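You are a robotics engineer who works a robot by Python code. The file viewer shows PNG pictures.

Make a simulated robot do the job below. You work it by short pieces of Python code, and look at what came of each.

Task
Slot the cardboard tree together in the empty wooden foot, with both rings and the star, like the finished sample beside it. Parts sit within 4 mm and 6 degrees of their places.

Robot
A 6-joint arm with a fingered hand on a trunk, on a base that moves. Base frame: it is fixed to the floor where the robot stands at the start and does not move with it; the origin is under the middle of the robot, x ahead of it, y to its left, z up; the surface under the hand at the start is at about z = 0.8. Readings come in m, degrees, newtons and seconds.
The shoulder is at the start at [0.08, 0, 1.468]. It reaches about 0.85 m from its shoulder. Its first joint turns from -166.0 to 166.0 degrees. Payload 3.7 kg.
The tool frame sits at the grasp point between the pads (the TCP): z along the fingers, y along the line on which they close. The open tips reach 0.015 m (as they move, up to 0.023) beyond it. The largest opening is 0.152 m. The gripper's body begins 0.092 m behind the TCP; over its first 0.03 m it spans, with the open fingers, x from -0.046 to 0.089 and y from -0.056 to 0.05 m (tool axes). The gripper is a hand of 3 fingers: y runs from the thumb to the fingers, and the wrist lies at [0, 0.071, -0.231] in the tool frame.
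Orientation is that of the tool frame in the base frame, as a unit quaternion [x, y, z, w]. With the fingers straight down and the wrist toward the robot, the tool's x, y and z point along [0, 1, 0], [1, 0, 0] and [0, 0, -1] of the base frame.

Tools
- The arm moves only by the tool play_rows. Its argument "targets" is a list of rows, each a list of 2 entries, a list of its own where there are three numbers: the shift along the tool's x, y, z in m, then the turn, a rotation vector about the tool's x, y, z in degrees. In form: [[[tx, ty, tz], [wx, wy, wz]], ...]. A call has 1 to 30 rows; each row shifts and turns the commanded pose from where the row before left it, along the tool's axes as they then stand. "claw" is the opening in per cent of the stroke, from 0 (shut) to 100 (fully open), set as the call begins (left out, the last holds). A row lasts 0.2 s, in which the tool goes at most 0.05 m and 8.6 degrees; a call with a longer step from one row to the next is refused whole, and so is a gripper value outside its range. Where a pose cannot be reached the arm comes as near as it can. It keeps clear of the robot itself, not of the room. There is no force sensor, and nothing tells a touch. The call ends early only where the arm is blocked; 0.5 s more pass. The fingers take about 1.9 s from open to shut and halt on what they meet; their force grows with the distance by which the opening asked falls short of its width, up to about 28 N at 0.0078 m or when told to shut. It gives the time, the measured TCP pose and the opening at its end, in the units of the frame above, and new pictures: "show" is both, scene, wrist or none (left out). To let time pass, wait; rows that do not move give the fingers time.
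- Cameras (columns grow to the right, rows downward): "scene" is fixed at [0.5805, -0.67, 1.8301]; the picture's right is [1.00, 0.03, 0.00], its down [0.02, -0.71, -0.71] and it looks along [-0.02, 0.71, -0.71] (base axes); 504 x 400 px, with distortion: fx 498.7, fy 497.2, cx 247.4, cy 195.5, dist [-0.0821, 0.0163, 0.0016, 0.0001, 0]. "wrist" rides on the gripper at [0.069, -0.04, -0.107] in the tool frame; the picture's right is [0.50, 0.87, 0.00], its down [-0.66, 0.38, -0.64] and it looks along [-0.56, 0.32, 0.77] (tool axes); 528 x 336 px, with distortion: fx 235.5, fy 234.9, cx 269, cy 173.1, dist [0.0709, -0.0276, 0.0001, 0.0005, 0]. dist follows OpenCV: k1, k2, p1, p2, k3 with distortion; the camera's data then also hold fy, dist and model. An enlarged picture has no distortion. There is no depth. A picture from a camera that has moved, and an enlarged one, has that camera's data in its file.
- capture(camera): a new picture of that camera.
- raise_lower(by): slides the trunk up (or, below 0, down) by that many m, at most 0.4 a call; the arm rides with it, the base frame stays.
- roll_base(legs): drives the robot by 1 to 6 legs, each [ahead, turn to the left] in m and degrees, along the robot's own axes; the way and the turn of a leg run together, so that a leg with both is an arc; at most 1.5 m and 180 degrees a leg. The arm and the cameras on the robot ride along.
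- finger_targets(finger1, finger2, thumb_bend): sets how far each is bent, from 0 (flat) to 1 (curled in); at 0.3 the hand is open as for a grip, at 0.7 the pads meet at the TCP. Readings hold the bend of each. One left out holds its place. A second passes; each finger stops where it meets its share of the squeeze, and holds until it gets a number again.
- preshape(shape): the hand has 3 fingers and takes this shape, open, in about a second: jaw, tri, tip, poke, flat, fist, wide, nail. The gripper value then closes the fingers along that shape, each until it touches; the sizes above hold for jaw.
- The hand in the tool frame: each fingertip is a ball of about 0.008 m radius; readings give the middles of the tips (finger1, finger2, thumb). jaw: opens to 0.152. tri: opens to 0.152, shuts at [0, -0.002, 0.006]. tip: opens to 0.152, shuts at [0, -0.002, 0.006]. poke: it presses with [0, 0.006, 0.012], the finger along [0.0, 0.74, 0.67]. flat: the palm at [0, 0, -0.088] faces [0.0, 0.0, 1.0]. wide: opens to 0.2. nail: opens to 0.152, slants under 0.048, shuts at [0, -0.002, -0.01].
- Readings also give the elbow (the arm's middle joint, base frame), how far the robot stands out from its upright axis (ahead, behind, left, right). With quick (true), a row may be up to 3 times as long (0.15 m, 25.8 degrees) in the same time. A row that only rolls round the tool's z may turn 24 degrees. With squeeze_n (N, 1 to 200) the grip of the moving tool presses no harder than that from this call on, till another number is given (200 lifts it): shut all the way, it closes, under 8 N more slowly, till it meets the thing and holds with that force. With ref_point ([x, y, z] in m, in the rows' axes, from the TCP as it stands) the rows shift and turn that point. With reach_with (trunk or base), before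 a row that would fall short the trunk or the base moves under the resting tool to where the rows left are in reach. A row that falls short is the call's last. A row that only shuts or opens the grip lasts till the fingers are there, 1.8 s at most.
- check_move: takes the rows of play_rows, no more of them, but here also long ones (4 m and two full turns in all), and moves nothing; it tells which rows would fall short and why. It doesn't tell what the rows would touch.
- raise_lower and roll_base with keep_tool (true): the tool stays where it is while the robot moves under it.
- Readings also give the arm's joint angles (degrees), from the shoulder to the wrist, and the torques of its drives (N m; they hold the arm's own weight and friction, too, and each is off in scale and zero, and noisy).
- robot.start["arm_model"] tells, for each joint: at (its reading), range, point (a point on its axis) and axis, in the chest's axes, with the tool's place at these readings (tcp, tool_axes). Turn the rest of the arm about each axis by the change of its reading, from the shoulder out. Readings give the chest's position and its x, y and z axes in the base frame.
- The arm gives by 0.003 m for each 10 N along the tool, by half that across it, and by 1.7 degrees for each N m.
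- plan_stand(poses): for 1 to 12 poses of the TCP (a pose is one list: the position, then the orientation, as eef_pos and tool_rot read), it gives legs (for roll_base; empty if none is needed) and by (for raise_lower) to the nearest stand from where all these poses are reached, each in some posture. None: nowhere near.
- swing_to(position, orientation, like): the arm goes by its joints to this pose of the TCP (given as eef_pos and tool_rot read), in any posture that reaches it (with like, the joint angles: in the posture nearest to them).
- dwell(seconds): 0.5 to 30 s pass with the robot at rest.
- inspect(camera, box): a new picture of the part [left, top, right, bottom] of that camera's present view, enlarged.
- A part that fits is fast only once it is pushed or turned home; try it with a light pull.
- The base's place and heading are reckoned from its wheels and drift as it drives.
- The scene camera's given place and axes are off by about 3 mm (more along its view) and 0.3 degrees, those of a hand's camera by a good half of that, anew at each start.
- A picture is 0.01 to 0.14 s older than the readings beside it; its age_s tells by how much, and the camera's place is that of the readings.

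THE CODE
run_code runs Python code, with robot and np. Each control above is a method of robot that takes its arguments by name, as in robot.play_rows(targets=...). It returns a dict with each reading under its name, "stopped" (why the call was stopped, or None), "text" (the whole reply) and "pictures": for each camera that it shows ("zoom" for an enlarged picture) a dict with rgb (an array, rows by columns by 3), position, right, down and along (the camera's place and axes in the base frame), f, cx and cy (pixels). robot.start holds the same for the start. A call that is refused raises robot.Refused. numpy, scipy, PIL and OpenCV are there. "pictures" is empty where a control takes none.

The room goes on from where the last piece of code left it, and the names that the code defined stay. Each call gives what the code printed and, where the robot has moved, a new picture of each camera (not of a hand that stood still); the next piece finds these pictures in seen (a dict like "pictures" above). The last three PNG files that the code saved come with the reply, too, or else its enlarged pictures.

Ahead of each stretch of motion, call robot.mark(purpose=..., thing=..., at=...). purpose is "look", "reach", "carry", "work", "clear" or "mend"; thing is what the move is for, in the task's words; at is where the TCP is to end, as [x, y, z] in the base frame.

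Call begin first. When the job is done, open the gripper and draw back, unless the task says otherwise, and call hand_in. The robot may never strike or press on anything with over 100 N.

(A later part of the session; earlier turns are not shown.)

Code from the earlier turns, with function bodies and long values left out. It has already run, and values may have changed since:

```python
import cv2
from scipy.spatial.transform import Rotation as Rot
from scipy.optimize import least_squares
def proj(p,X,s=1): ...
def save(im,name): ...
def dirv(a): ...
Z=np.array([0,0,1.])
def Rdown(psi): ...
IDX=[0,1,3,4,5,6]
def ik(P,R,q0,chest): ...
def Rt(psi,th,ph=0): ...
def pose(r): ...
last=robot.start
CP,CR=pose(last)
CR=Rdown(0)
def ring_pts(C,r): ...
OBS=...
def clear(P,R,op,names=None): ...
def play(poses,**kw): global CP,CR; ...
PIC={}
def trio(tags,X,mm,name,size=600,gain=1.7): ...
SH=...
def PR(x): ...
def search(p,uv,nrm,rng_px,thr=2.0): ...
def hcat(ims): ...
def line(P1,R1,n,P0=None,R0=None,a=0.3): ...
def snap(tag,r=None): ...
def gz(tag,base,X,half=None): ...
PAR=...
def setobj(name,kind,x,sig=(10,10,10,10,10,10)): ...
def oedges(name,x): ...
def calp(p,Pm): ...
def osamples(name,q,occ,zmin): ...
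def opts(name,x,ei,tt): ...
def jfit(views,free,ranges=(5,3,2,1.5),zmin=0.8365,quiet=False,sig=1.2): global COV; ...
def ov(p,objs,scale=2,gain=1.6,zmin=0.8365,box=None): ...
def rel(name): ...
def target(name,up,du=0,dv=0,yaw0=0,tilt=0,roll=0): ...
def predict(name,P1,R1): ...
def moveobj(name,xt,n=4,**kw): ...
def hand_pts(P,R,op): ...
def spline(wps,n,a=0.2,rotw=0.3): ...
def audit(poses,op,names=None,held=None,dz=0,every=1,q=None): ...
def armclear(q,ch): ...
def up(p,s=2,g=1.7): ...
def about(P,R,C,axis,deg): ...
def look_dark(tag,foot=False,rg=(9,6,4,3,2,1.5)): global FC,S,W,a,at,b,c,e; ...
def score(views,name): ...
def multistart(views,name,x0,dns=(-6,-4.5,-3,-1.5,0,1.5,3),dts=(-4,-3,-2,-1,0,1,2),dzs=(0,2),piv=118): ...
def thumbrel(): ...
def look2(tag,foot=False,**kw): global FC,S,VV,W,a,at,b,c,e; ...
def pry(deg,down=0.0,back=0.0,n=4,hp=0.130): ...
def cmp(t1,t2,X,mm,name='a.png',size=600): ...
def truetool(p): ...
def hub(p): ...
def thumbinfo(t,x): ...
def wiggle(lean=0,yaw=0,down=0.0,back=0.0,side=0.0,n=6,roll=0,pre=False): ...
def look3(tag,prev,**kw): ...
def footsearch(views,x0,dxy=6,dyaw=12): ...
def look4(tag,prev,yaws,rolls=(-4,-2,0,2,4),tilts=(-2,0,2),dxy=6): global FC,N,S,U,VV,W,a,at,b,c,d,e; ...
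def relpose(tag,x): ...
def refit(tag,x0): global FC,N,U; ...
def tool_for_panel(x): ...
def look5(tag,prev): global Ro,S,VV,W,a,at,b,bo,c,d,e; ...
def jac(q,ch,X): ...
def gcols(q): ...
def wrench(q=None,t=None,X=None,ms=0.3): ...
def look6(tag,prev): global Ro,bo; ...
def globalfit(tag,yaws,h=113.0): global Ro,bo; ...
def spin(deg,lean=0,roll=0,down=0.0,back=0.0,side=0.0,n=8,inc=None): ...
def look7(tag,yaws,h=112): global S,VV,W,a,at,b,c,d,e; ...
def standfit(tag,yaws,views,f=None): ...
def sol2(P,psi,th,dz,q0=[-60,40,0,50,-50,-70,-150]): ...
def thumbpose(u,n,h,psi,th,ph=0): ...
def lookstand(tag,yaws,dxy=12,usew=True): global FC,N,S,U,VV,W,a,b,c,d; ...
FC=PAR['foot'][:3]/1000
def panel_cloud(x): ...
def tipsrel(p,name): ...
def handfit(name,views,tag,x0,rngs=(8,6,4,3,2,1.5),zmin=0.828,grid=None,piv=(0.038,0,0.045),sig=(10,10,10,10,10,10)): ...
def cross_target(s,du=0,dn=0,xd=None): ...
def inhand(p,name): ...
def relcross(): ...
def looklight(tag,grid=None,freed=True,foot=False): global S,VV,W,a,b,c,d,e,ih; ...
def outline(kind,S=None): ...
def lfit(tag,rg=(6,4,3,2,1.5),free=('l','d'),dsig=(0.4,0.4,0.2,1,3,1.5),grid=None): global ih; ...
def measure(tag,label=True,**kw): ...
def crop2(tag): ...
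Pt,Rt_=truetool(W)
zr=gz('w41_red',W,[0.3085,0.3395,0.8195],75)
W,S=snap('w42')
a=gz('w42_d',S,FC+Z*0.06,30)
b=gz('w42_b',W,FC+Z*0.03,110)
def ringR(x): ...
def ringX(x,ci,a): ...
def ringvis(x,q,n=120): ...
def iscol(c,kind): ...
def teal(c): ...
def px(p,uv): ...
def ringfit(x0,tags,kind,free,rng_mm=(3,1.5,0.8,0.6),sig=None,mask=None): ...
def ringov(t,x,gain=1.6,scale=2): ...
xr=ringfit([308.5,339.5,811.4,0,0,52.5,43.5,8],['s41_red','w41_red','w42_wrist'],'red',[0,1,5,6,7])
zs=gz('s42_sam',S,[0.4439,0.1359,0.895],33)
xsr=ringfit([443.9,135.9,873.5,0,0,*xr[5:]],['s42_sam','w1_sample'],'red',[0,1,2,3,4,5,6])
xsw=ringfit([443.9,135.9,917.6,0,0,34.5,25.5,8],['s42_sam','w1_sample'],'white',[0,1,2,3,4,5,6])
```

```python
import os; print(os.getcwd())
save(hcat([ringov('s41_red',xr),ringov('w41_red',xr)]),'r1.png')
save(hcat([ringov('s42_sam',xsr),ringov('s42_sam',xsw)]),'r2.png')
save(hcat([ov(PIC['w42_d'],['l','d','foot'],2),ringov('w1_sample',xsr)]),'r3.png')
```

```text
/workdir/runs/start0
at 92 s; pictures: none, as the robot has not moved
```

View /workdir/runs/start0/r2.png

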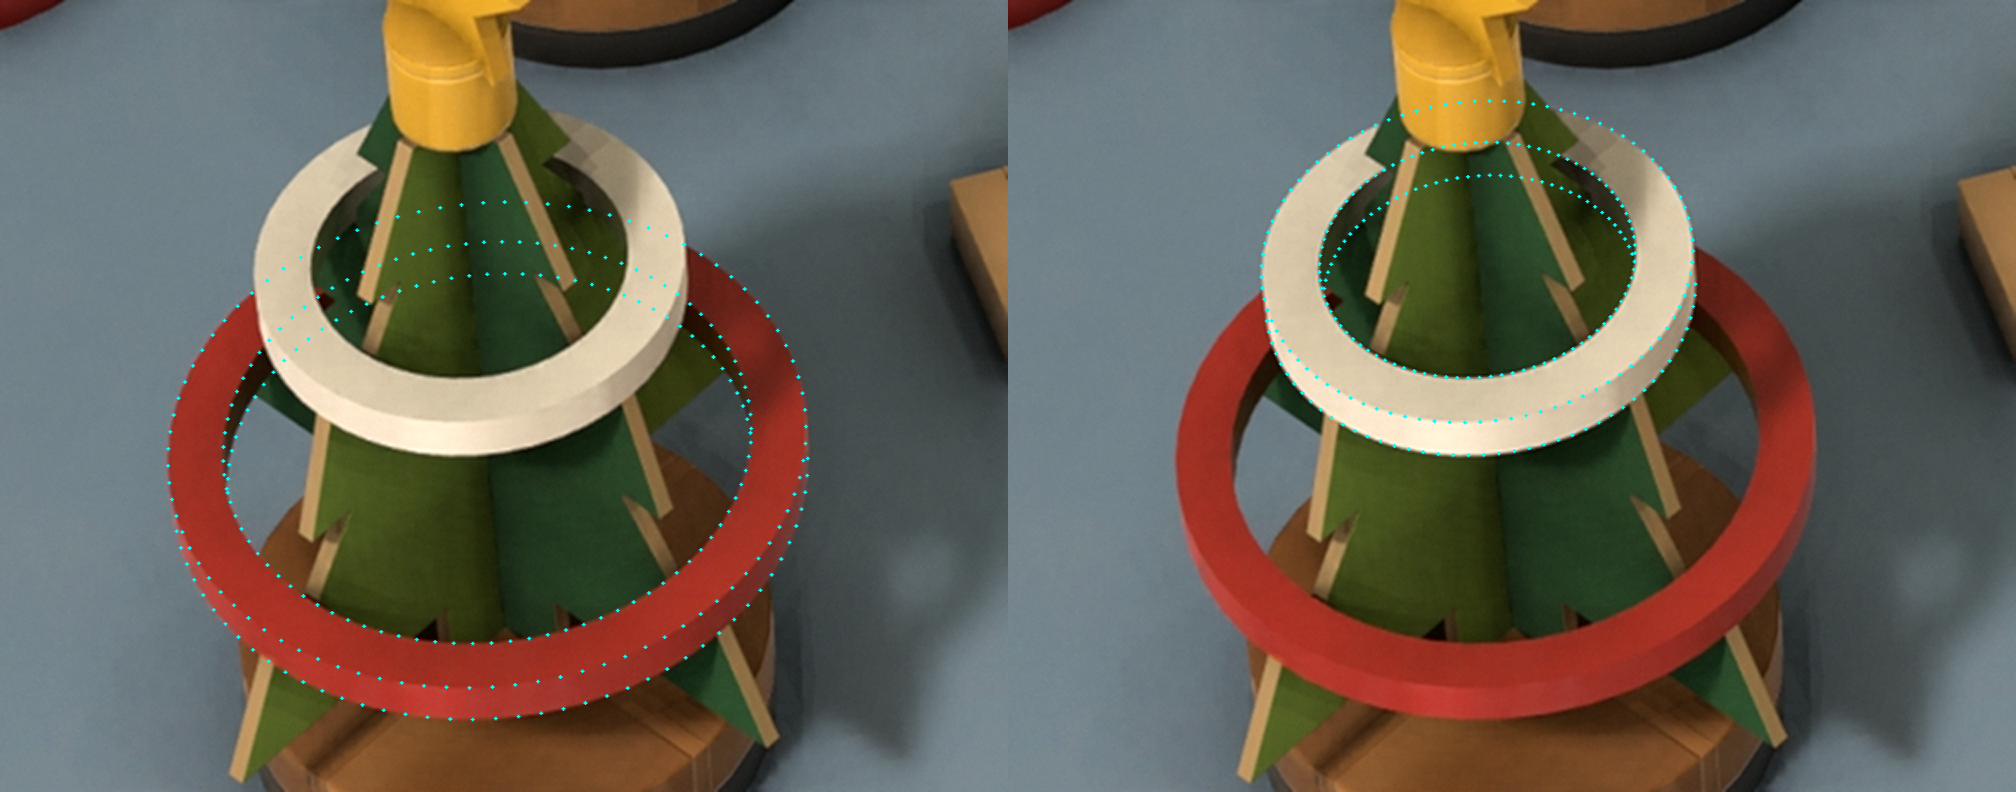

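```python
import time
print([(f,os.path.getsize(f),round(time.time()-os.path.getmtime(f))) for f in sorted(os.listdir('.')) if f.endswith('.png')][-20:])
```

```text
[('a.png', 1349923, 25), ('b.png', 824981, 24), ('c.png', 1501781, 23), ('r1.png', 1349923, 11), ('r2.png', 824981, 11), ('r3.png', 1501781, 10)]
at 92 s; pictures: none, as the robot has not moved
```

View /workdir/runs/start0/r3.png

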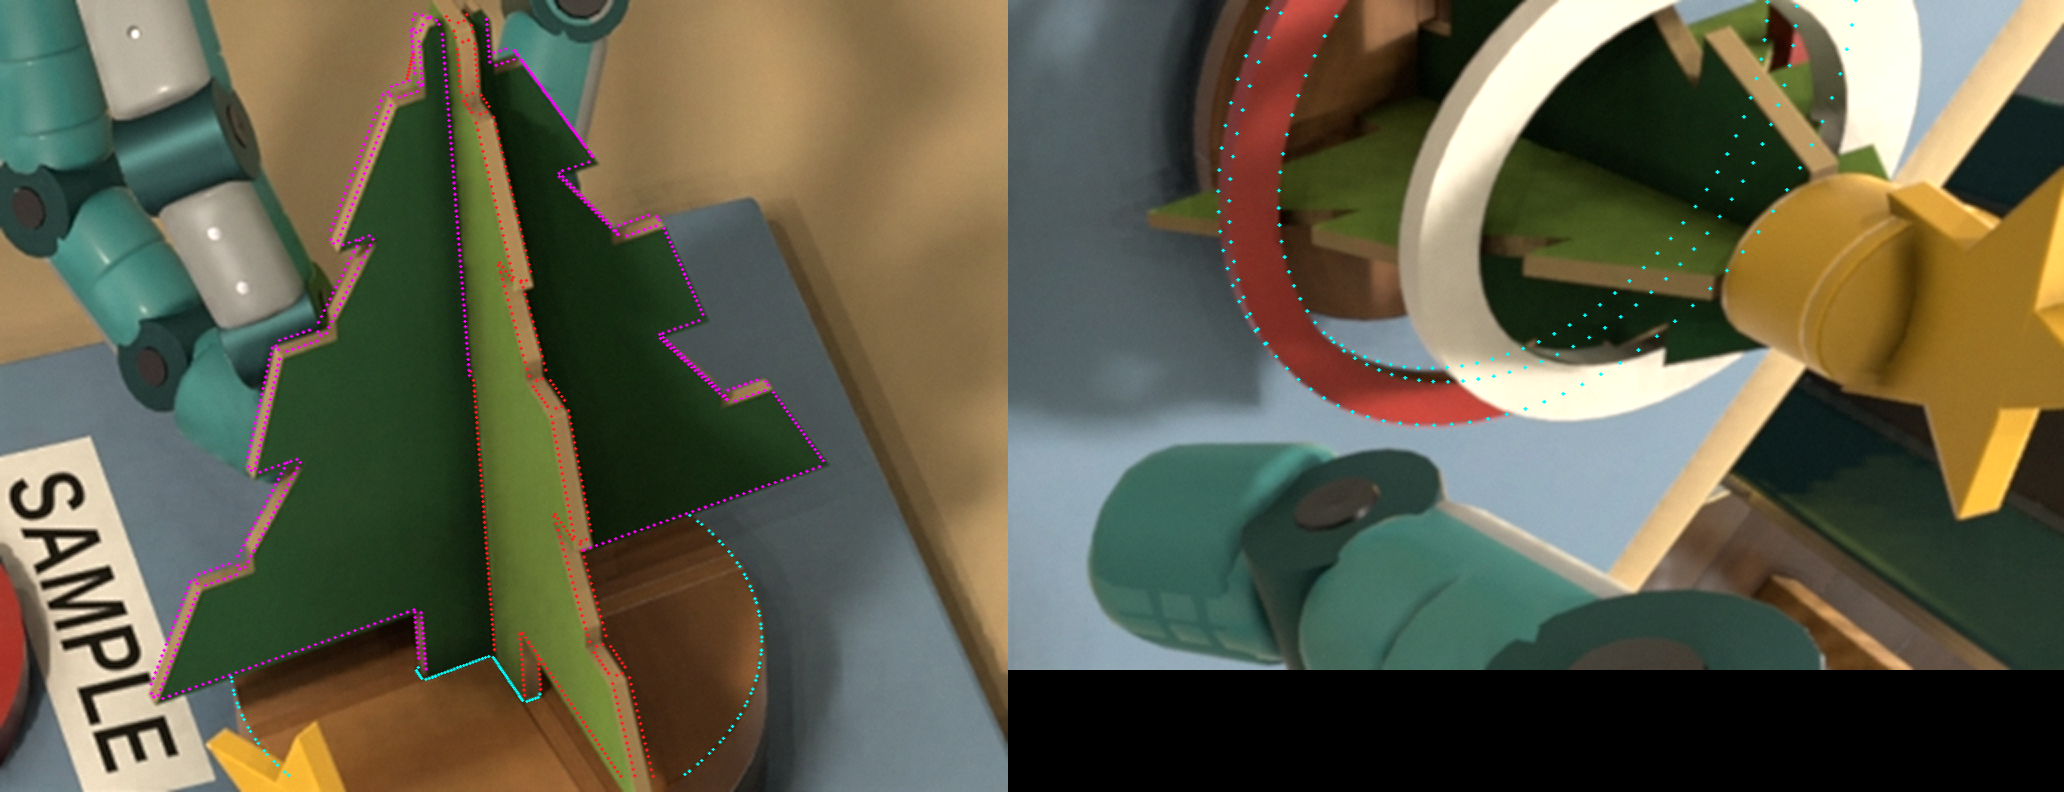

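```python
RC=np.array([0.30938,0.3389,0.8114]);TC=np.array([0.4456,0.3299,0.82195])
ch=np.array(last['chest position'])
for psi in (150,165,180,190,200):
    q=last['joint angles'];o=[]
    for P in (RC+Z*0.08,RC+Z*0.0148,RC+Z*0.19,TC+Z*0.18,TC+Z*0.068):
        q,e=ik(P,Rdown(psi),q,ch);o.append((np.round(q[IDX]).astype(int).tolist(),round(e,4)))
    print(psi,o,clear(RC+Z*0.0148,Rdown(psi),0.125,['dark','light','foot','sample']))
```

```text
150 [([-66, 22, 94, -44, -113, -103], np.float64(0.0)), ([-66, 20, 83, -41, -103, -94], np.float64(0.0)), ([-67, 25, 109, -52, -115, -119], np.float64(0.0463)), ([-50, 40, 87, -43, -112, -122], np.float64(0.0)), ([-50, 33, 74, -40, -97, -109], np.float64(0.0))] {'sample': 119, 'dark': 11, 'foot': 23, 'light': 67, 'wall': 333, 'mat': -4}
165 [([-66, 19, 99, -41, -105, -115], np.float64(0.0)), ([-66, 16, 88, -40, -95, -106], np.float64(0.0)), ([-66, 26, 111, -47, -115, -130], np.float64(0.0204)), ([-50, 37, 93, -37, -106, -134], np.float64(0.0)), ([-50, 30, 80, -35, -90, -122], np.float64(0.0))] {'sample': 107, 'dark': 14, 'foot': 12, 'light': 53, 'wall': 320, 'mat': -4}
180 [([-65, 16, 103, -36, -98, -127], np.float64(0.0)), ([-65, 13, 92, -36, -87, -119], np.float64(0.0)), ([-65, 26, 115, -40, -115, -141], np.float64(0.0)), ([-48, 35, 97, -29, -101, -146], np.float64(0.0)), ([-48, 27, 85, -29, -84, -136], np.float64(0.0))] {'sample': 102, 'dark': 28, 'foot': 10, 'light': 42, 'wall': 312, 'mat': -4}
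190 [([-64, 14, 105, -31, -93, -135], np.float64(0.0)), ([-64, 12, 95, -32, -82, -128], np.float64(0.0)), ([-64, 25, 117, -34, -112, -147], np.float64(0.0)), ([-47, 34, 99, -23, -99, -154], np.float64(0.0)), ([-47, 26, 87, -23, -80, -146], np.float64(0.0))] {'sample': 102, 'dark': 39, 'foot': 13, 'light': 37, 'wall': 309, 'mat': -4}
200 [([-63, 13, 108, -26, -89, -144], np.float64(0.0)), ([-63, 10, 97, -27, -77, -138], np.float64(0.0)), ([-63, 23, 119, -27, -109, -154], np.float64(0.0)), ([-46, 33, 101, -16, -97, -162], np.float64(0.0)), ([-46, 25, 89, -17, -77, -156], np.float64(0.0))] {'sample': 106, 'dark': 35, 'foot': 21, 'light': 34, 'wall': 308, 'mat': -4}
at 92 s; pictures: none, as the robot has not moved
```

```python
R190=Rdown(190)
G=RC+Z*0.0165-np.array([0.0012,0,0])
A1=CP-CR[:,2]*0.03
A2=np.array([0.375,0.392,0.925]);RA2=Rt(204,26)
p1=spline([(CP,CR),(A1,CR),(A2,RA2)],7,0.3)
q=audit(p1,0.034,['dark','light','foot'])
A3=G+np.array([0.010,0.012,0.062]);A4=G+Z*0.025
p2=spline([(A2,RA2),(A3,Rt(192,4)),(A4,R190),(G,R190)],11,0.3)
q=audit(p2,0.125,['dark','light','foot','red'],q=q)
```

```text
0 [0.418 0.372 0.877] {'dark': 19, 'foot': 19, 'light': 7, 'wall': 212, 'mat': 33}  [ -68   41   42  -58  -74 -146] 
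1 [0.41  0.383 0.891] {'dark': 33, 'foot': 39, 'light': 8, 'wall': 215, 'mat': 48}  [ -69   42   43  -58  -76 -147] 
2 [0.4   0.387 0.904] {'dark': 41, 'foot': 55, 'light': 19, 'wall': 223, 'mat': 61}  [ -70   41   48  -57  -79 -149] 
3 [0.391 0.39  0.915] {'dark': 48, 'foot': 70, 'light': 28, 'wall': 229, 'mat': 72}  [ -70   40   55  -53  -82 -152] 
4 [0.383 0.392 0.922] {'dark': 54, 'foot': 80, 'light': 34, 'wall': 235, 'mat': 81}  [ -69   38   63  -49  -86 -153] 
5 [0.377 0.392 0.925] {'dark': 58, 'foot': 83, 'light': 37, 'wall': 238, 'mat': 86}  [ -68   37   68  -45  -88 -152] 
6 [0.375 0.392 0.925] {'dark': 59, 'foot': 83, 'light': 38, 'wall': 240, 'mat': 86}  [ -67   37   70  -43  -88 -152] 
max step 0.02019991562914489 6.060534473025417
0 [0.373 0.391 0.925] {'dark': 51, 'foot': 84, 'red': 74, 'light': 46, 'wall': 231, 'mat': 70}  [ -67   36   71  -43  -89 -152] 
1 [0.367 0.387 0.924] {'dark': 56, 'foot': 82, 'red': 75, 'light': 40, 'wall': 238, 'mat': 71}  [ -67   34   75  -42  -90 -151] 
2 [0.357 0.381 0.922] {'dark': 64, 'foot': 78, 'red': 75, 'light': 32, 'wall': 249, 'mat': 73}  [ -67   32   81  -40  -92 -149] 
3 [0.345 0.373 0.917] {'dark': 60, 'foot': 71, 'red': 73, 'light': 24, 'wall': 262, 'mat': 72}  [ -66   28   87  -38  -93 -146] 
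4 [0.335 0.365 0.909] {'dark': 56, 'foot': 62, 'red': 69, 'light': 20, 'wall': 275, 'mat': 68}  [ -66   25   92  -36  -94 -143] 
5 [0.325 0.358 0.9  ] {'dark': 52, 'foot': 53, 'red': 63, 'light': 24, 'wall': 286, 'mat': 63}  [ -65   21   96  -34  -94 -140] 
6 [0.317 0.35  0.889] {'dark': 47, 'foot': 43, 'red': 55, 'light': 28, 'wall': 297, 'mat': 55}  [ -65   18   99  -33  -92 -137] 
7 [0.31  0.341 0.866] {'dark': 41, 'foot': 26, 'red': 37, 'light': 35, 'wall': 308, 'mat': 36}  [ -64   14  101  -32  -89 -133] 
8 [0.308 0.339 0.846] {'dark': 40, 'foot': 17, 'red': 21, 'light': 37, 'wall': 310, 'mat': 16}  [ -64   12   99  -32  -85 -130] 
9 [0.308 0.339 0.833] {'dark': 40, 'foot': 16, 'red': 14, 'light': 37, 'wall': 310, 'mat': 3}  [ -64   12   96  -32  -83 -129] 
10 [0.308 0.339 0.828] {'dark': 40, 'foot': 15, 'red': 13, 'light': 37, 'wall': 310, 'mat': -2}  [ -64   11   95  -32  -82 -128] 
max step 0.025232513361788483 5.165851822304712
at 92 s; pictures: none, as the robot has not moved
```

```python
robot.mark(purpose='clear',thing='light tree panel',at=[float(v) for v in A2])
play(p1)
W,S=snap('w43');gz('w43_red',W,RC+Z*0.008,110);gz('s43_d',S,FC+Z*0.07,34)
# check that the tree has stayed before going on
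PAR['w43']=np.array([0.8,-0.8,0.7,-0.15,0.05,0.15])
save(ov(PIC['s43_d'],['l','d','foot'],1.5),'a.png')
print(np.round(last['fingertips'],4))
```

```text
stopped None t 93.4 pos [0.3757 0.3907 0.9248] err mm [ 0.7 -1.3 -0.2] rot err [-0.09  0.04  0.2 ] w 0.033 q [-67.3, 36.6, 0.0, 70.2, -43.1, -88.4, -152.6] chest [0.0005, 0.0001, 1.3435]
[[ 0.0212  0.0115  0.0054]
 [-0.0207  0.0126  0.006 ]
 [ 0.0001 -0.0244  0.0056]]
at 93 s; pictures: scene, wrist, a.png
```

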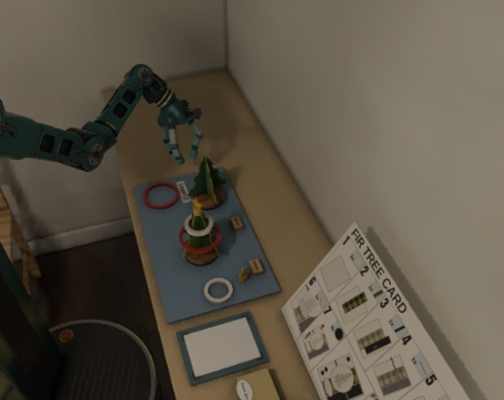

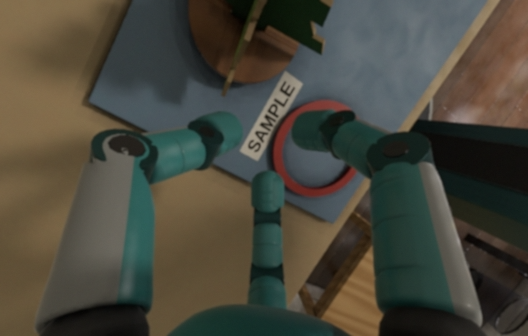

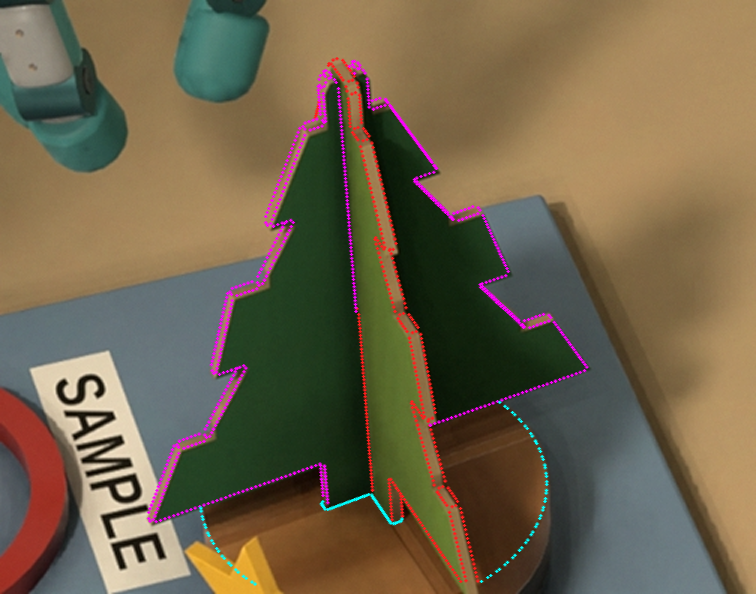

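```python
robot.mark(purpose='reach',thing='red ring',at=[float(v) for v in G])
play(p2,claw=82)
W,S=snap('w44');gz('s44_red',S,RC+Z*0.02,36)
PAR['w44']=np.zeros(6)
print(np.round(last['fingertips'],4))
gz('w44_a',W,RC+Z*0.008+dirv(130)*0.03,130)
save(hcat([ringov('s44_red',xr,1.6,1.5),ringov('w44_wrist',xr,1.6,1.5)]),'a.png')
```

```text
stopped None t 96.0 pos [0.3084 0.339  0.8307] err mm [0.2 0.1 2.8] rot err [-0.5   0.12  0.14] w 0.1226 q [-64.0, 12.0, 0.0, 95.4, -31.6, -82.8, -129.1] chest [-0.0004, -0.0003, 1.3437]
[[ 0.0621  0.036   0.0049]
 [-0.0608  0.0342  0.007 ]
 [ 0.0006 -0.0697  0.0072]]
at 96 s; pictures: scene, wrist, a.png
```

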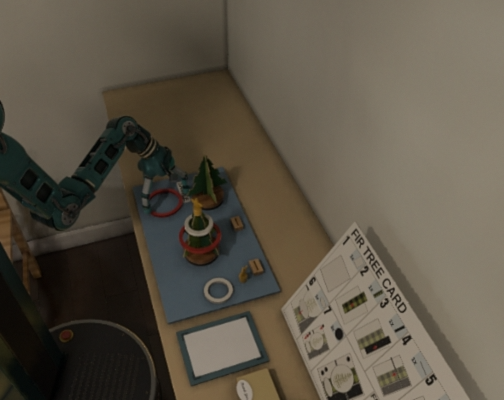

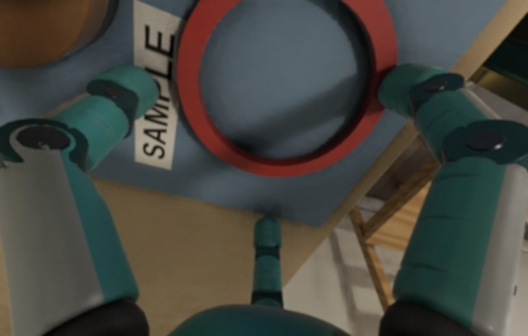

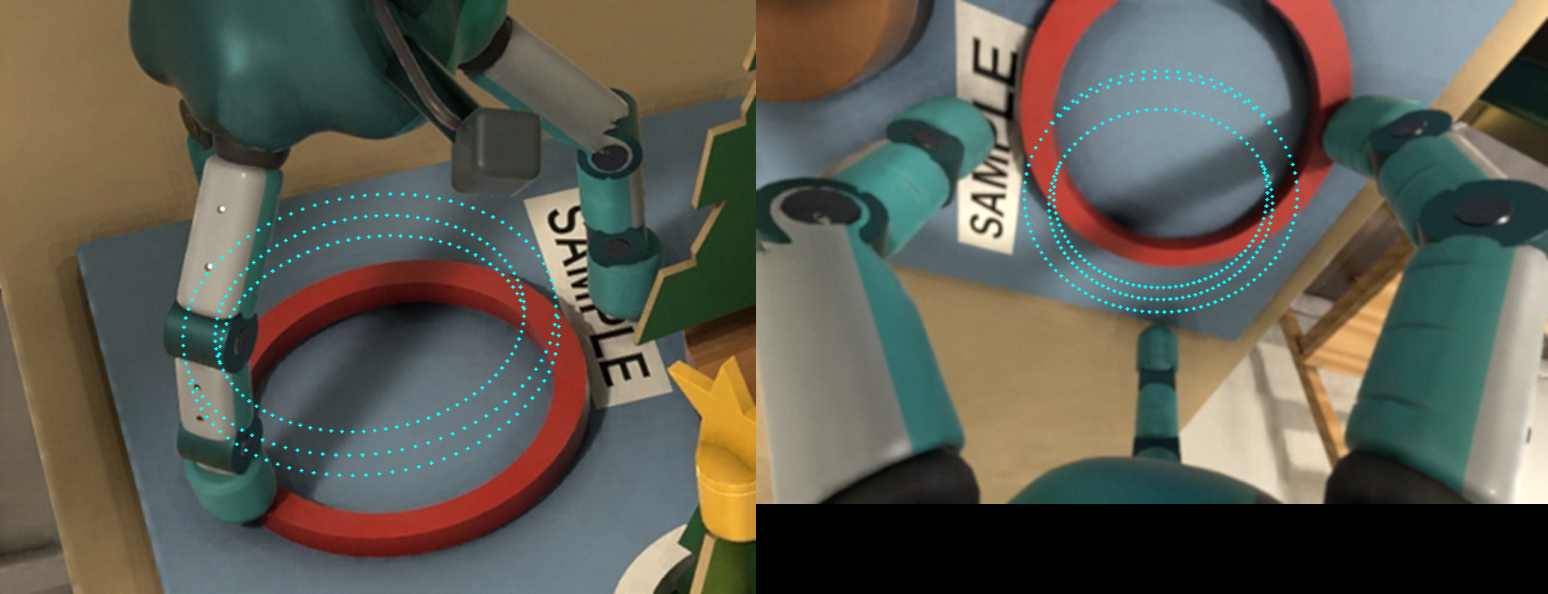

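```python
print(last['text'])
x1=ringfit([318,315,811.4,0,0,*xr[5:]],['s44_red'],'red',[0,1],rng_mm=(6,4,2,1))
x1=ringfit(x1,['s44_red','w44_wrist'],'red',[0,1,2,3,4],rng_mm=(2,1,0.7))
P,R=pose(last);T=P+np.array(last['fingertips'])@R.T;print(T,np.linalg.norm(T[:,:2]-x1[:2]/1000,axis=1))
a=gz('w44_f1',W,T[0],60);b=gz('s44_f1',S,T[0],16)
save(hcat([ringov('s44_red',x1,1.6,1.2),ringov('w44_wrist',x1,1.6,1.2)]),'a.png')
save(hcat([ringov('w44_f1',x1,1.6,1.2),ringov('s44_f1',x1,1.6,1.2)]),'b.png')
wrench()
```

```text
t: 96.0
eef_pos: [0.3084, 0.339, 0.8307]
tool_rot: [0.767, -0.642, 0.002, 0.004]
grip_width: 0.1226
shape: jaw
bend: [0.37, 0.37, 0.38]
fingertips: [[0.0621, 0.036, 0.0049], [-0.0608, 0.0342, 0.007], [0.0006, -0.0697, 0.0072]]
joint angles: [-64.0, 12.0, 0.0, 95.4, -31.6, -82.8, -129.1]
joint torques: [0.38, 8.17, -0.14, 3.53, -0.25, 0.18, 0.16]
elbow: [0.1243, 0.0964, 1.0155]
joints allow a turn about the tool's z of: [60.0, -40.0]
trunk travel left (down, up): [-0.703, 0.137]
robot x, y, heading: [0.0019, -0.0011, -0.2]
stands out: [0.396, 0.268, 0.411, 0.304]
chest position: [-0.0004, -0.0003, 1.3437]
chest axes: [[1.0, 0.0001, 0.0006], [-0.0001, 1.0, 0.0004], [-0.0006, -0.0004, 1.0]]
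red [318.54 315.25 811.4    0.     0.    52.51  43.51   8.12] [(99, 0.57)]
red [318.32 315.17 811.13  -0.47   0.38  52.51  43.51   8.12] [(95, 0.42), (82, 0.52)]
[[0.2839 0.2715 0.8264]
 [0.264  0.3928 0.8233]
 [0.3771 0.3506 0.8233]] [0.0556 0.0947 0.0686]
hand pushes: U 1.0 N 0.3 Z -6.9 | moments U -0.09 N -0.16 Z -0.14
at 96 s; pictures: a.png, b.png
```

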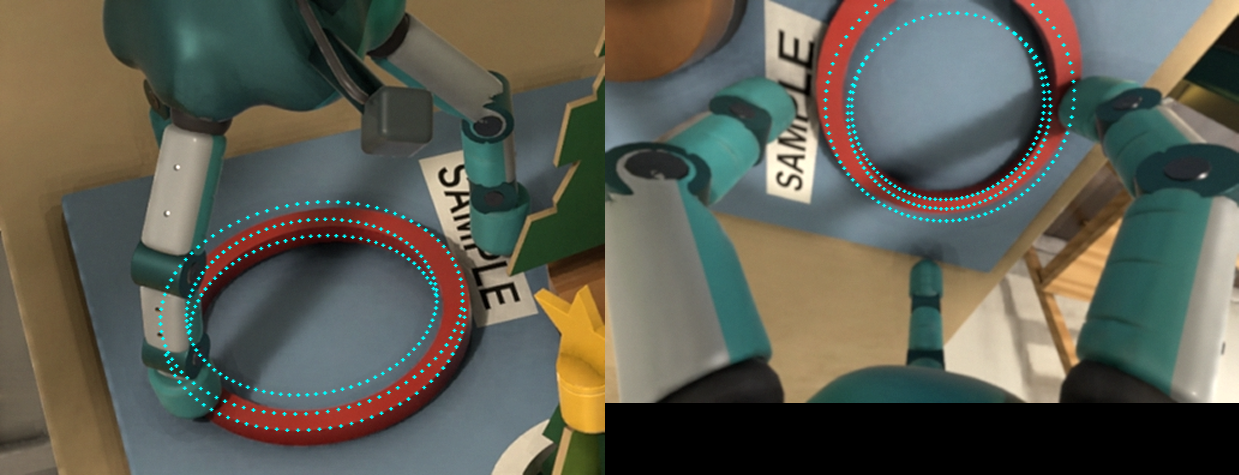

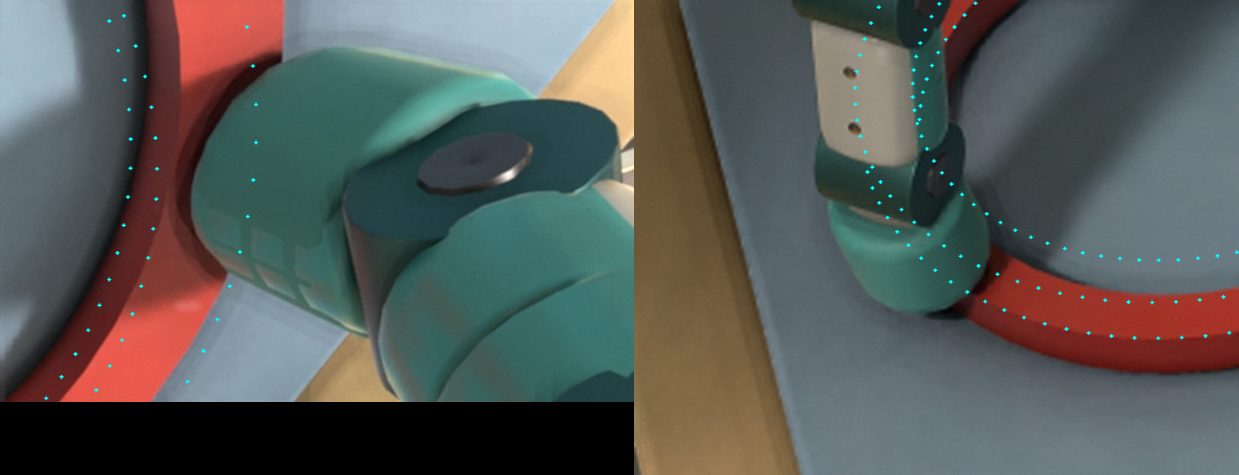

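```python
x1=ringfit([320.5,308,811.4,0,0,*xr[5:]],['s44_red'],'red',[0,1],rng_mm=(3,2,1,0.7))
x2=ringfit(x1,['w44_wrist','w44_a'],'red',[0,1,2],rng_mm=(3,2,1,0.7))
x3=ringfit(x1,['s44_red','w44_wrist','w44_a'],'red',[0,1,2,3,4],rng_mm=(2,1,0.7))
save(hcat([ringov('s44_red',x1,1.6,1.2),ringov('w44_wrist',x1,1.6,1.2)]),'a.png')
RC=np.r_[x1[:2]/1000,0.8114]
OBS['red']=np.vstack([ring_pts(RC+Z*z,r) for z in (0.004,0.0081) for r in (0.0435,0.048,0.0525)])
for psi in (190,200,205,210,215): print(psi,clear(RC+Z*0.015,Rdown(psi),0.123,['dark','light','foot','red','sample']),np.round(ik(RC+Z*0.015,Rdown(psi),last['joint angles'],ch)[0][IDX]))
```

```text
red [321.05 308.3  811.4    0.     0.    52.51  43.51   8.12] [(185, 0.49)]
red [324.96 309.48 814.05   0.     0.    52.51  43.51   8.12] [(211, 0.38), (161, 0.33)]
red [322.19 308.37 812.92   2.08  -1.66  52.51  43.51   8.12] [(269, 0.17), (118, 0.93), (83, 1.1)]
190 {'sample': 74, 'dark': 7, 'foot': 1, 'red': 7, 'light': 42, 'wall': 309, 'mat': -3} [ -60.    8.  100.  -30.  -81. -132.]
200 {'sample': 78, 'dark': 19, 'foot': 3, 'red': 7, 'light': 39, 'wall': 308, 'mat': -3} [ -58.    7.  102.  -24.  -76. -142.]
205 {'sample': 81, 'dark': 25, 'foot': 6, 'red': 7, 'light': 38, 'wall': 308, 'mat': -3} [ -58.    6.  102.  -21.  -74. -148.]
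210 {'sample': 85, 'dark': 31, 'foot': 9, 'red': 7, 'light': 38, 'wall': 309, 'mat': -3} [ -57.    5.  103.  -18.  -72. -153.]
215 {'sample': 84, 'dark': 31, 'foot': 14, 'red': 7, 'light': 38, 'wall': 309, 'mat': -3} [ -56.    5.  104.  -14.  -71. -159.]
at 96 s; pictures: a.png
```

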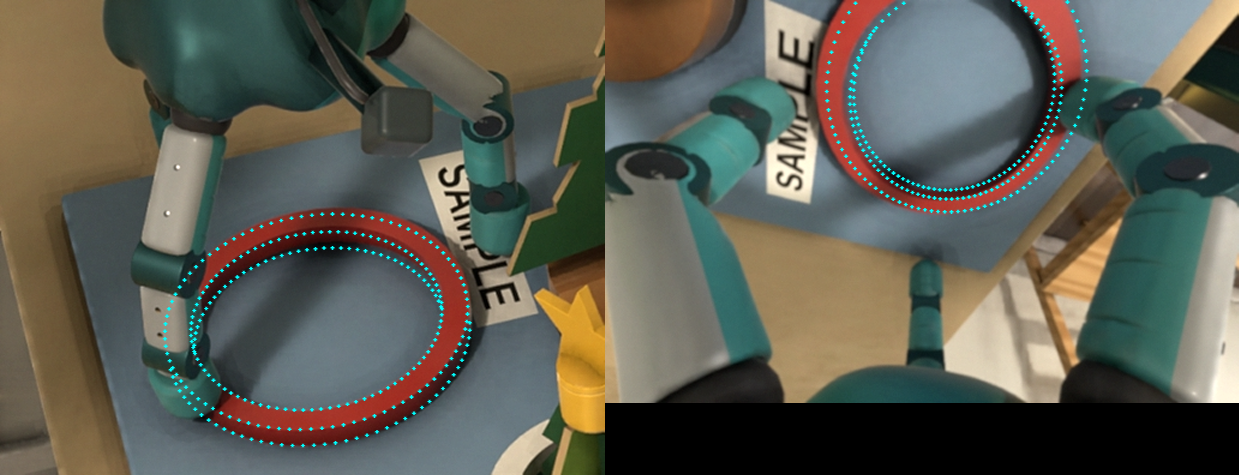

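```python
x3=ringfit(x3,['s44_red'],'red',[0,1,2,3,4],rng_mm=(1.5,1,0.7))
x4=ringfit(x3,['w44_wrist','w44_a'],'red',[0,1,2,3,4],rng_mm=(2,1,0.7))
RC=np.array([0.3225,0.3084,0.8114])
R208=Rdown(208)
H1=RC+Z*0.034-np.array([0.0012,0,0])
p=spline([(CP,CR),(CP+Z*0.016,CR),(H1+Z*0.004+np.array([-0.003,0.008,0]),Rdown(203)),(H1,R208)],7,0.3)
audit(p,0.123,['dark','light','foot'])
robot.mark(purpose='mend',thing='red ring',at=[float(v) for v in H1])
play(p)
W,S=snap('w45');gz('s45_red',S,RC+Z*0.02,36);PAR['w45']=np.zeros(6);gz('w45_a',W,RC+Z*0.008,130)
x1=ringfit([*RC*1000,0,0,*xr[5:]],['s45_red'],'red',[0,1],rng_mm=(4,2,1,0.7))
x2=ringfit(x1,['w45_wrist','w45_a'],'red',[0,1,2],rng_mm=(3,2,1,0.7))
save(hcat([ringov('s45_red',x1,1.6,1.2),ringov('w45_wrist',x2,1.6,1.2)]),'a.png');print(last['fingertips'])
```

```text
red [322.44 307.1  814.22   1.96  -1.55  52.51  43.51   8.12] [(269, 0.17)]
red [323.93 309.21 813.54   1.6   -1.71  52.51  43.51   8.12] [(246, 0.37), (163, 0.29)]
0 [0.308 0.339 0.835] {'dark': 40, 'foot': 17, 'light': 38, 'wall': 310, 'mat': 5}  [ -64   12   96  -32  -83 -129] 
1 [0.308 0.339 0.845] {'dark': 40, 'foot': 17, 'light': 37, 'wall': 310, 'mat': 15}  [ -64   12   98  -31  -85 -131] 
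2 [0.311 0.333 0.848] {'dark': 37, 'foot': 16, 'light': 37, 'wall': 309, 'mat': 18}  [ -63   11  100  -29  -84 -135] 
3 [0.315 0.323 0.849] {'dark': 33, 'foot': 13, 'light': 36, 'wall': 308, 'mat': 19}  [ -61    9  103  -26  -81 -142] 
4 [0.319 0.315 0.849] {'dark': 30, 'foot': 11, 'light': 36, 'wall': 308, 'mat': 19}  [ -59    8  105  -22  -79 -148] 
5 [0.321 0.31  0.847] {'dark': 29, 'foot': 10, 'light': 37, 'wall': 308, 'mat': 17}  [ -57    7  106  -19  -77 -151] 
6 [0.321 0.308 0.845] {'dark': 28, 'foot': 10, 'light': 37, 'wall': 308, 'mat': 16}  [ -57    7  106  -19  -77 -153] 
max step 0.010511475729579119 5.459884259610944
stopped None t 98.2 pos [0.32   0.3075 0.8447] err mm [-1.3 -0.9 -0.7] rot err [ 0.06  0.1  -0.01] w 0.1246 q [-56.8, 6.4, 0.0, 106.1, -18.5, -77.0, -152.8] chest [0.0005, 0.0002, 1.3435]
red [322.41 307.23 811.4    0.     0.    52.51  43.51   8.12] [(274, 0.25)]
red [323.75 307.79 811.21   0.     0.    52.51  43.51   8.12] [(329, 0.39), (290, 0.34)]
[[0.0612, 0.0351, 0.0052], [-0.0608, 0.0342, 0.007], [0.0006, -0.0697, 0.0072]]
at 98 s; pictures: scene, wrist, a.png
```

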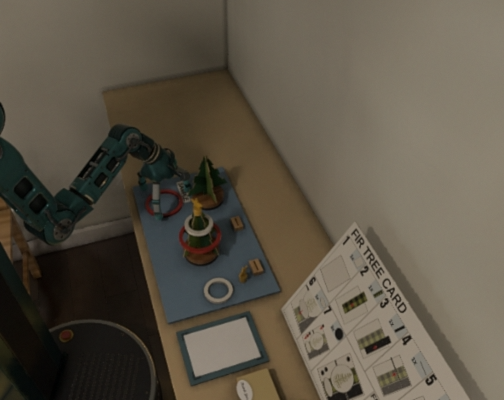

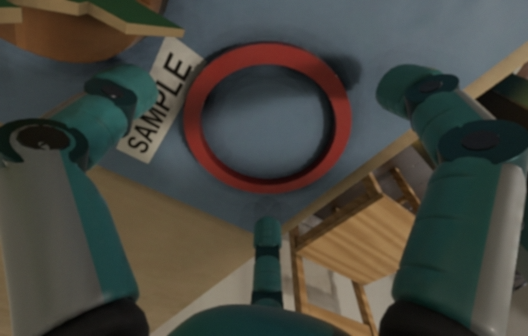

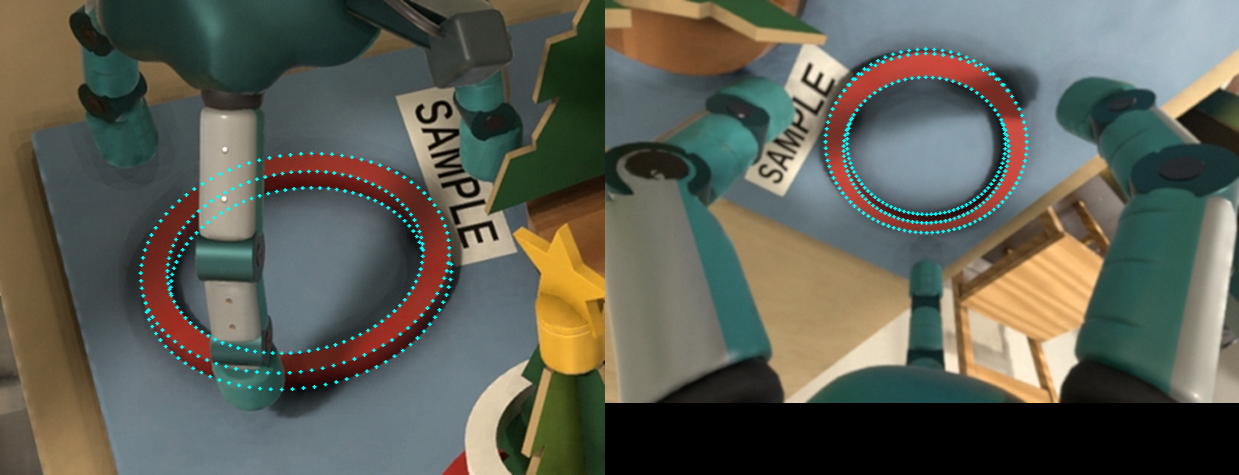

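```python
RC=np.array([0.3226,0.3073,0.8114])
G=CP+np.array([0.0028,0.0,-0.0185])
robot.mark(purpose='reach',thing='red ring',at=[float(v) for v in G])
play(line(G,CR,4))
W,S=snap('w46');gz('s46_red',S,RC+Z*0.02,36);PAR['w46']=np.zeros(6);gz('w46_a',W,RC+Z*0.008,150)
x1=ringfit(x1,['s46_red'],'red',[0,1],rng_mm=(4,2,1,0.7))
x2=ringfit(x2,['w46_wrist','w46_a'],'red',[0,1,2],rng_mm=(3,2,1,0.7))
def ring_in_tool(x,tag):
    P,R=truetool(PIC[tag+'_wrist']);o=R.T@(x[:3]/1000-P)*1000;n=R.T@ringR(x)[:,2]
    print('ring bottom centre in tool',np.round(o,2),'tilt deg',np.round(np.degrees(n[:2]),2),'| world offset',np.round(x[:3]-P*1000,2));return o,n
ring_in_tool(x2,'w46');wrench()
save(hcat([ringov('s46_red',x1,1.6,1.2),ringov('w46_wrist',x2,1.6,1.2)]),'a.png');print(last['fingertips'])
```

```text
stopped None t 99.2 pos [0.3244 0.3081 0.8272] err mm [ 0.3 -0.3  0.3] rot err [ 0.06  0.1  -0.01] w 0.1246 q [-56.4, 6.0, 0.0, 102.7, -18.6, -73.3, -151.9] chest [0.0005, 0.0002, 1.3435]
red [322.4  307.24 811.4    0.     0.    52.51  43.51   8.12] [(277, 0.27)]
red [323.83 308.18 810.16   0.     0.    52.51  43.51   8.12] [(324, 0.41), (295, 0.37)]
ring bottom centre in tool [-2.79  0.78 15.39] tilt deg [0.13 0.12] | world offset [ -2.01   2.05 -15.4 ]
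hand pushes: U 0.3 N 0.1 Z -0.3 | moments U 0.00 N -0.10 Z -0.06
[[0.0612, 0.0351, 0.0052], [-0.0608, 0.0342, 0.007], [0.0006, -0.0697, 0.0072]]
at 99 s; pictures: scene, wrist, a.png
```

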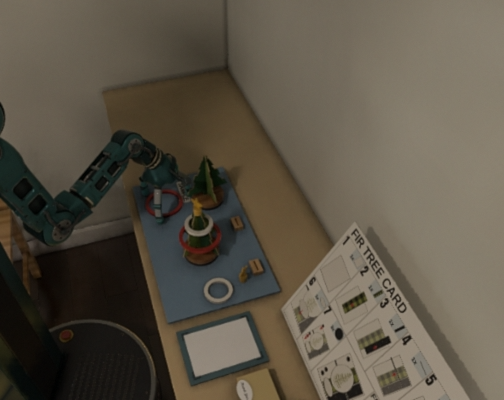

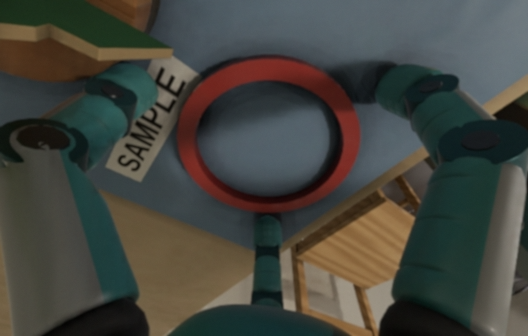

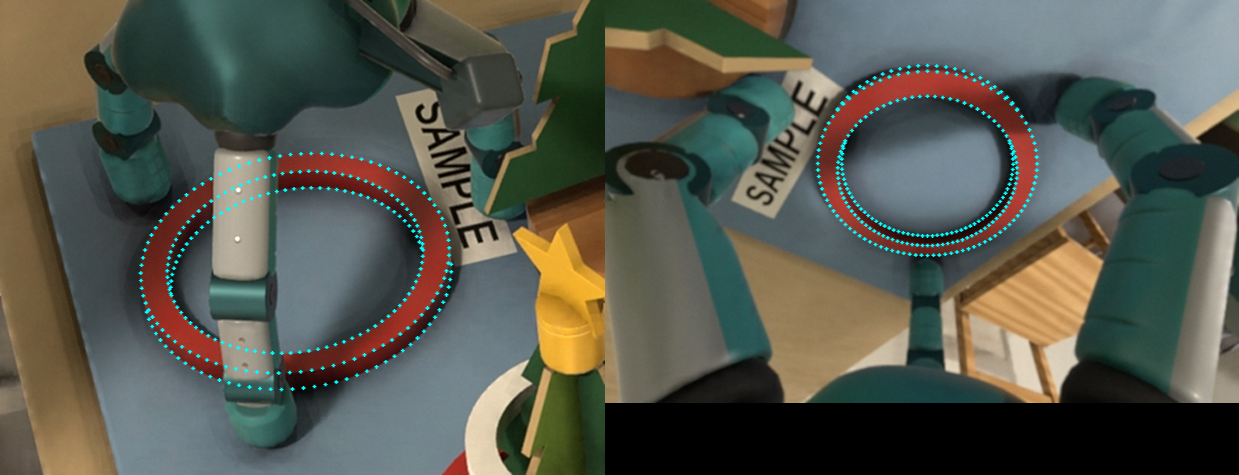

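```python
G=CP+np.array([-0.001,0.001,-0.0005])
robot.mark(purpose='reach',thing='red ring',at=[float(v) for v in G])
play([(G,CR)]*5,claw=65.5,squeeze_n=8)
W,S=snap('w47');gz('s47_red',S,RC+Z*0.02,36);PAR['w47']=np.zeros(6);gz('w47_a',W,RC+Z*0.008,150)
x1=ringfit(x1,['s47_red'],'red',[0,1,2,3,4],rng_mm=(4,2,1,0.7),sig=[20,20,1,2,2,1,1,1])
x2=ringfit(x2,['w47_wrist','w47_a'],'red',[0,1,2,3,4],rng_mm=(3,2,1,0.7))
ring_in_tool(x2,'w47');wrench()
save(hcat([ringov('s47_red',x1,1.6,1.2),ringov('w47_wrist',x2,1.6,1.2)]),'a.png');T=np.array(last['fingertips']);print(T,np.linalg.norm(T[:,:2],axis=1))
```

```text
stopped None t 100.7 pos [0.3245 0.3093 0.827 ] err mm [ 1.4 -0.1  0.6] rot err [ 0.06  0.1  -0.01] w 0.0984 q [-56.6, 6.0, 0.0, 102.7, -18.7, -73.3, -151.7] chest [0.0003, 0.0001, 1.3436]
red [325.9  307.52 811.31  -4.45   1.36  52.51  43.51   8.12] [(143, 0.64)]
red [327.19 311.58 810.71   0.23   0.19  52.51  43.51   8.12] [(303, 0.39), (271, 0.37)]
ring bottom centre in tool [-2.65 -5.23 15.44] tilt deg [0.17 0.04] | world offset [  3.33   4.82 -15.44]
hand pushes: U 0.7 N 0.1 Z -0.9 | moments U 0.00 N -0.06 Z 0.02
[[ 0.0473  0.0272  0.0056]
 [-0.0502  0.029   0.0067]
 [-0.0003 -0.0623  0.0053]] [0.0546 0.058  0.0623]
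at 101 s; pictures: scene, wrist, a.png
```

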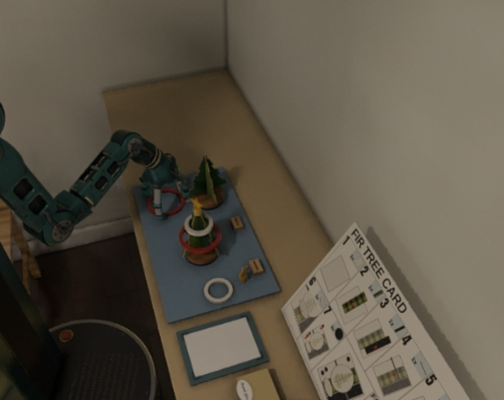

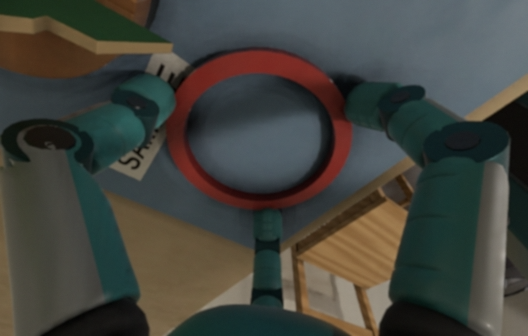

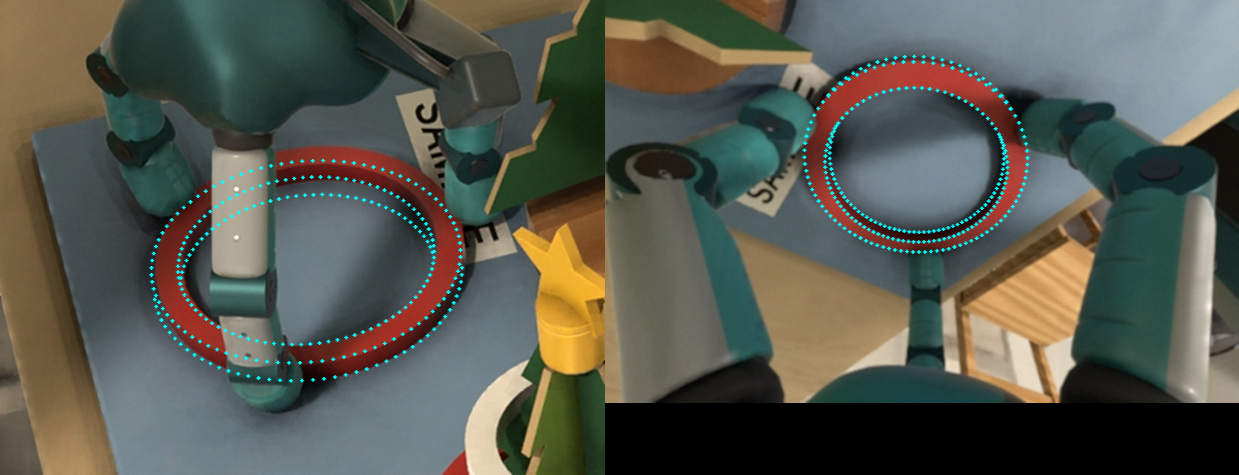

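```python
o_r,n_r=ring_in_tool(x2,'w47')
def held_ring(o,n,dims,P,R):
    B=P+R@o/1000;nn=R@n;rv=np.cross(Z,nn);return np.r_[B*1000,np.degrees(rv[:2]),dims]
robot.mark(purpose='carry',thing='red ring',at=[0.4456,0.33,1.003])
play(line(CP+np.array([-0.001,0,0.04]),CR,6,a=0.35))
def ringlook(tag,o,n,dims,kind,half=36,halfw=150):
    global W,S
    W,S=snap(tag);PAR[tag]=np.zeros(6);P,R=truetool(W);x=held_ring(o,n,dims,P,R)
    gz(tag+'_rs',S,x[:3]/1000+Z*0.01,half);gz(tag+'_ra',W,x[:3]/1000+Z*0.008,halfw)
    xw=ringfit(x,[tag+'_wrist',tag+'_ra'],kind,[0,1,2,3,4],rng_mm=(3,2,1,0.7))
    xs=ringfit(xw-np.r_[1,0.5,0,0,0,0,0,0],[tag+'_rs'],kind,[0,1,3,4],rng_mm=(3,2,1,0.7))
    o,n=ring_in_tool(xw,tag);T=np.array(last['fingertips']);print('tips from ring centre',np.round(np.linalg.norm(T[:,:2]*1000-o[:2],axis=1),1),np.round(T[:,2]*1000,1))
    save(hcat([ringov(tag+'_rs',xs,1.6,1.2),ringov(tag+'_wrist',xw,1.6,1.2)]),'a.png');return o,n,xw,xs
o_r,n_r,xw,xs=ringlook('w48',o_r,n_r,xr[5:],'red')
```

```text
ring bottom centre in tool [-2.65 -5.23 15.44] tilt deg [0.17 0.04] | world offset [  3.33   4.82 -15.44]
stopped None t 102.2 pos [0.3217 0.3079 0.8676] err mm [-0.4 -1.5  1.2] rot err [ 0.06  0.1  -0.01] w 0.0993 q [-56.9, 7.6, 0.0, 109.5, -18.3, -81.4, -154.2] chest [0.0004, 0.0002, 1.3436]
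red [327.08 312.6  853.33   0.59   1.24  52.51  43.51   8.12] [(32, 0.4), (13, 0.3)]
red [323.68 310.38 853.33  -1.02   6.96  52.51  43.51   8.12] [(10, 0.15)]
ring bottom centre in tool [-2.9  -5.32 12.46] tilt deg [ 1.11 -0.7 ] | world offset [  3.32   5.04 -12.47]
tips from ring centre [63.8 58.4 52.9] [6.2 6.7 6.8]
at 102 s; pictures: scene, wrist, a.png
```

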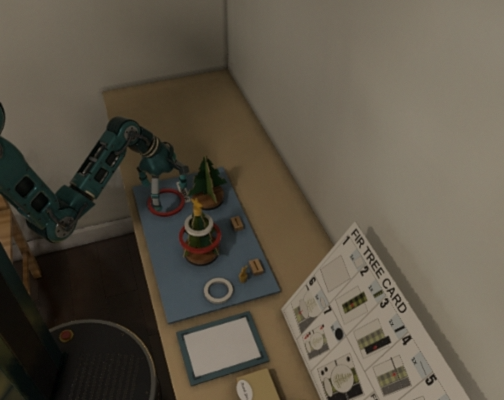

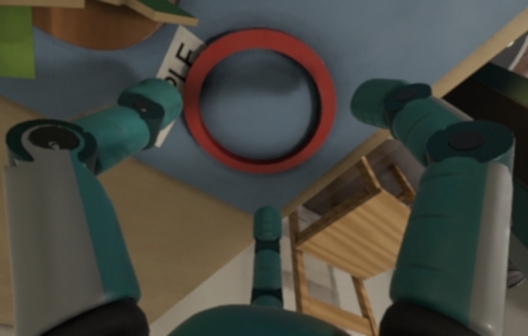

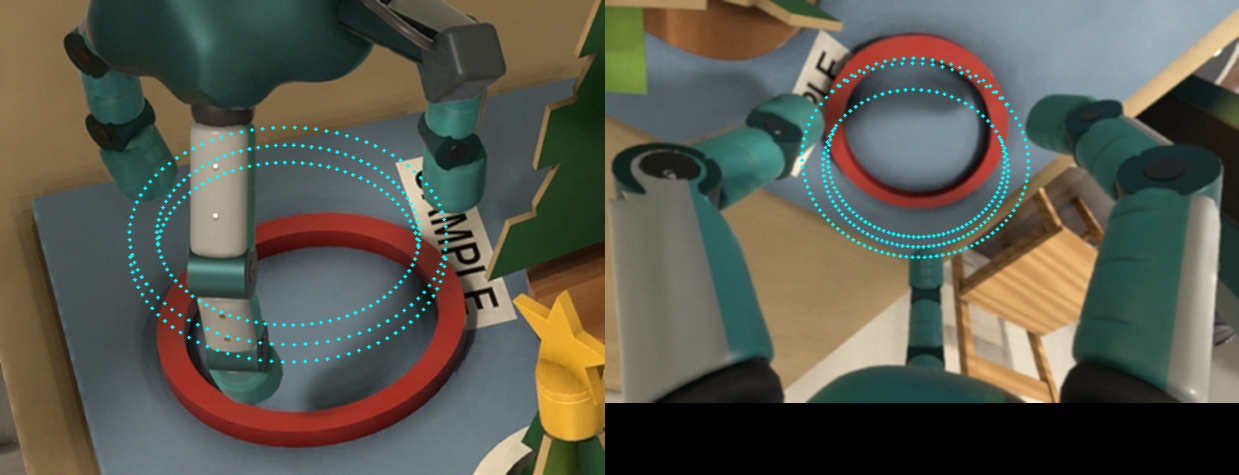

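```python
gz('s48_red',S,[0.326,0.311,0.825],36);gz('w48_a',W,[0.326,0.311,0.819],110)
x1=ringfit([326,310.7,811.4,0,0,*xr[5:]],['s48_red'],'red',[0,1],rng_mm=(4,2,1,0.7))
x1b=ringfit(x1,['s47_red'],'red',[0,1],rng_mm=(2,1,0.7))
x2=ringfit(x1,['w48_wrist','w48_a'],'red',[0,1,2],rng_mm=(3,2,1,0.7))
print(last['fingertips'],last['bend'],last['grip_width'])
p=PIC['w47_a'];P,R=truetool(PIC['w47_wrist']);T=P+p['tips']@R.T
ims=[]
for t,X in (('w47_a',T[0]),('w47_a',T[1]),('w47_a',T[2]),('s47_red',T[0]),('s47_red',T[1]),('s47_red',T[2])):
    q=trio([t],X,22,None,400)[0];im=q['rgb'].copy();qq=calp(q,PAR);u,v=proj(qq,X)[0];r=0.008*qq['f']/np.dot(X-qq['position'],qq['along'])
    cv2.circle(im,(int(u),int(v)),int(r),(255,255,0),1);ims.append(im)
save(np.vstack([hcat(ims[:3]),hcat(ims[3:])]),'a.png')
```

```text
red [327.36 311.05 811.4    0.     0.    52.51  43.51   8.12] [(294, 0.29)]
red [326.87 311.01 811.4    0.     0.    52.51  43.51   8.12] [(260, 0.27)]
red [329.03 312.27 811.25   0.     0.    52.51  43.51   8.12] [(329, 0.37), (267, 0.39)]
[[0.0505, 0.0296, 0.0062], [-0.0502, 0.029, 0.0067], [0.0, -0.0581, 0.0068]] [0.44, 0.44, 0.44] 0.0993
at 102 s; pictures: a.png
```

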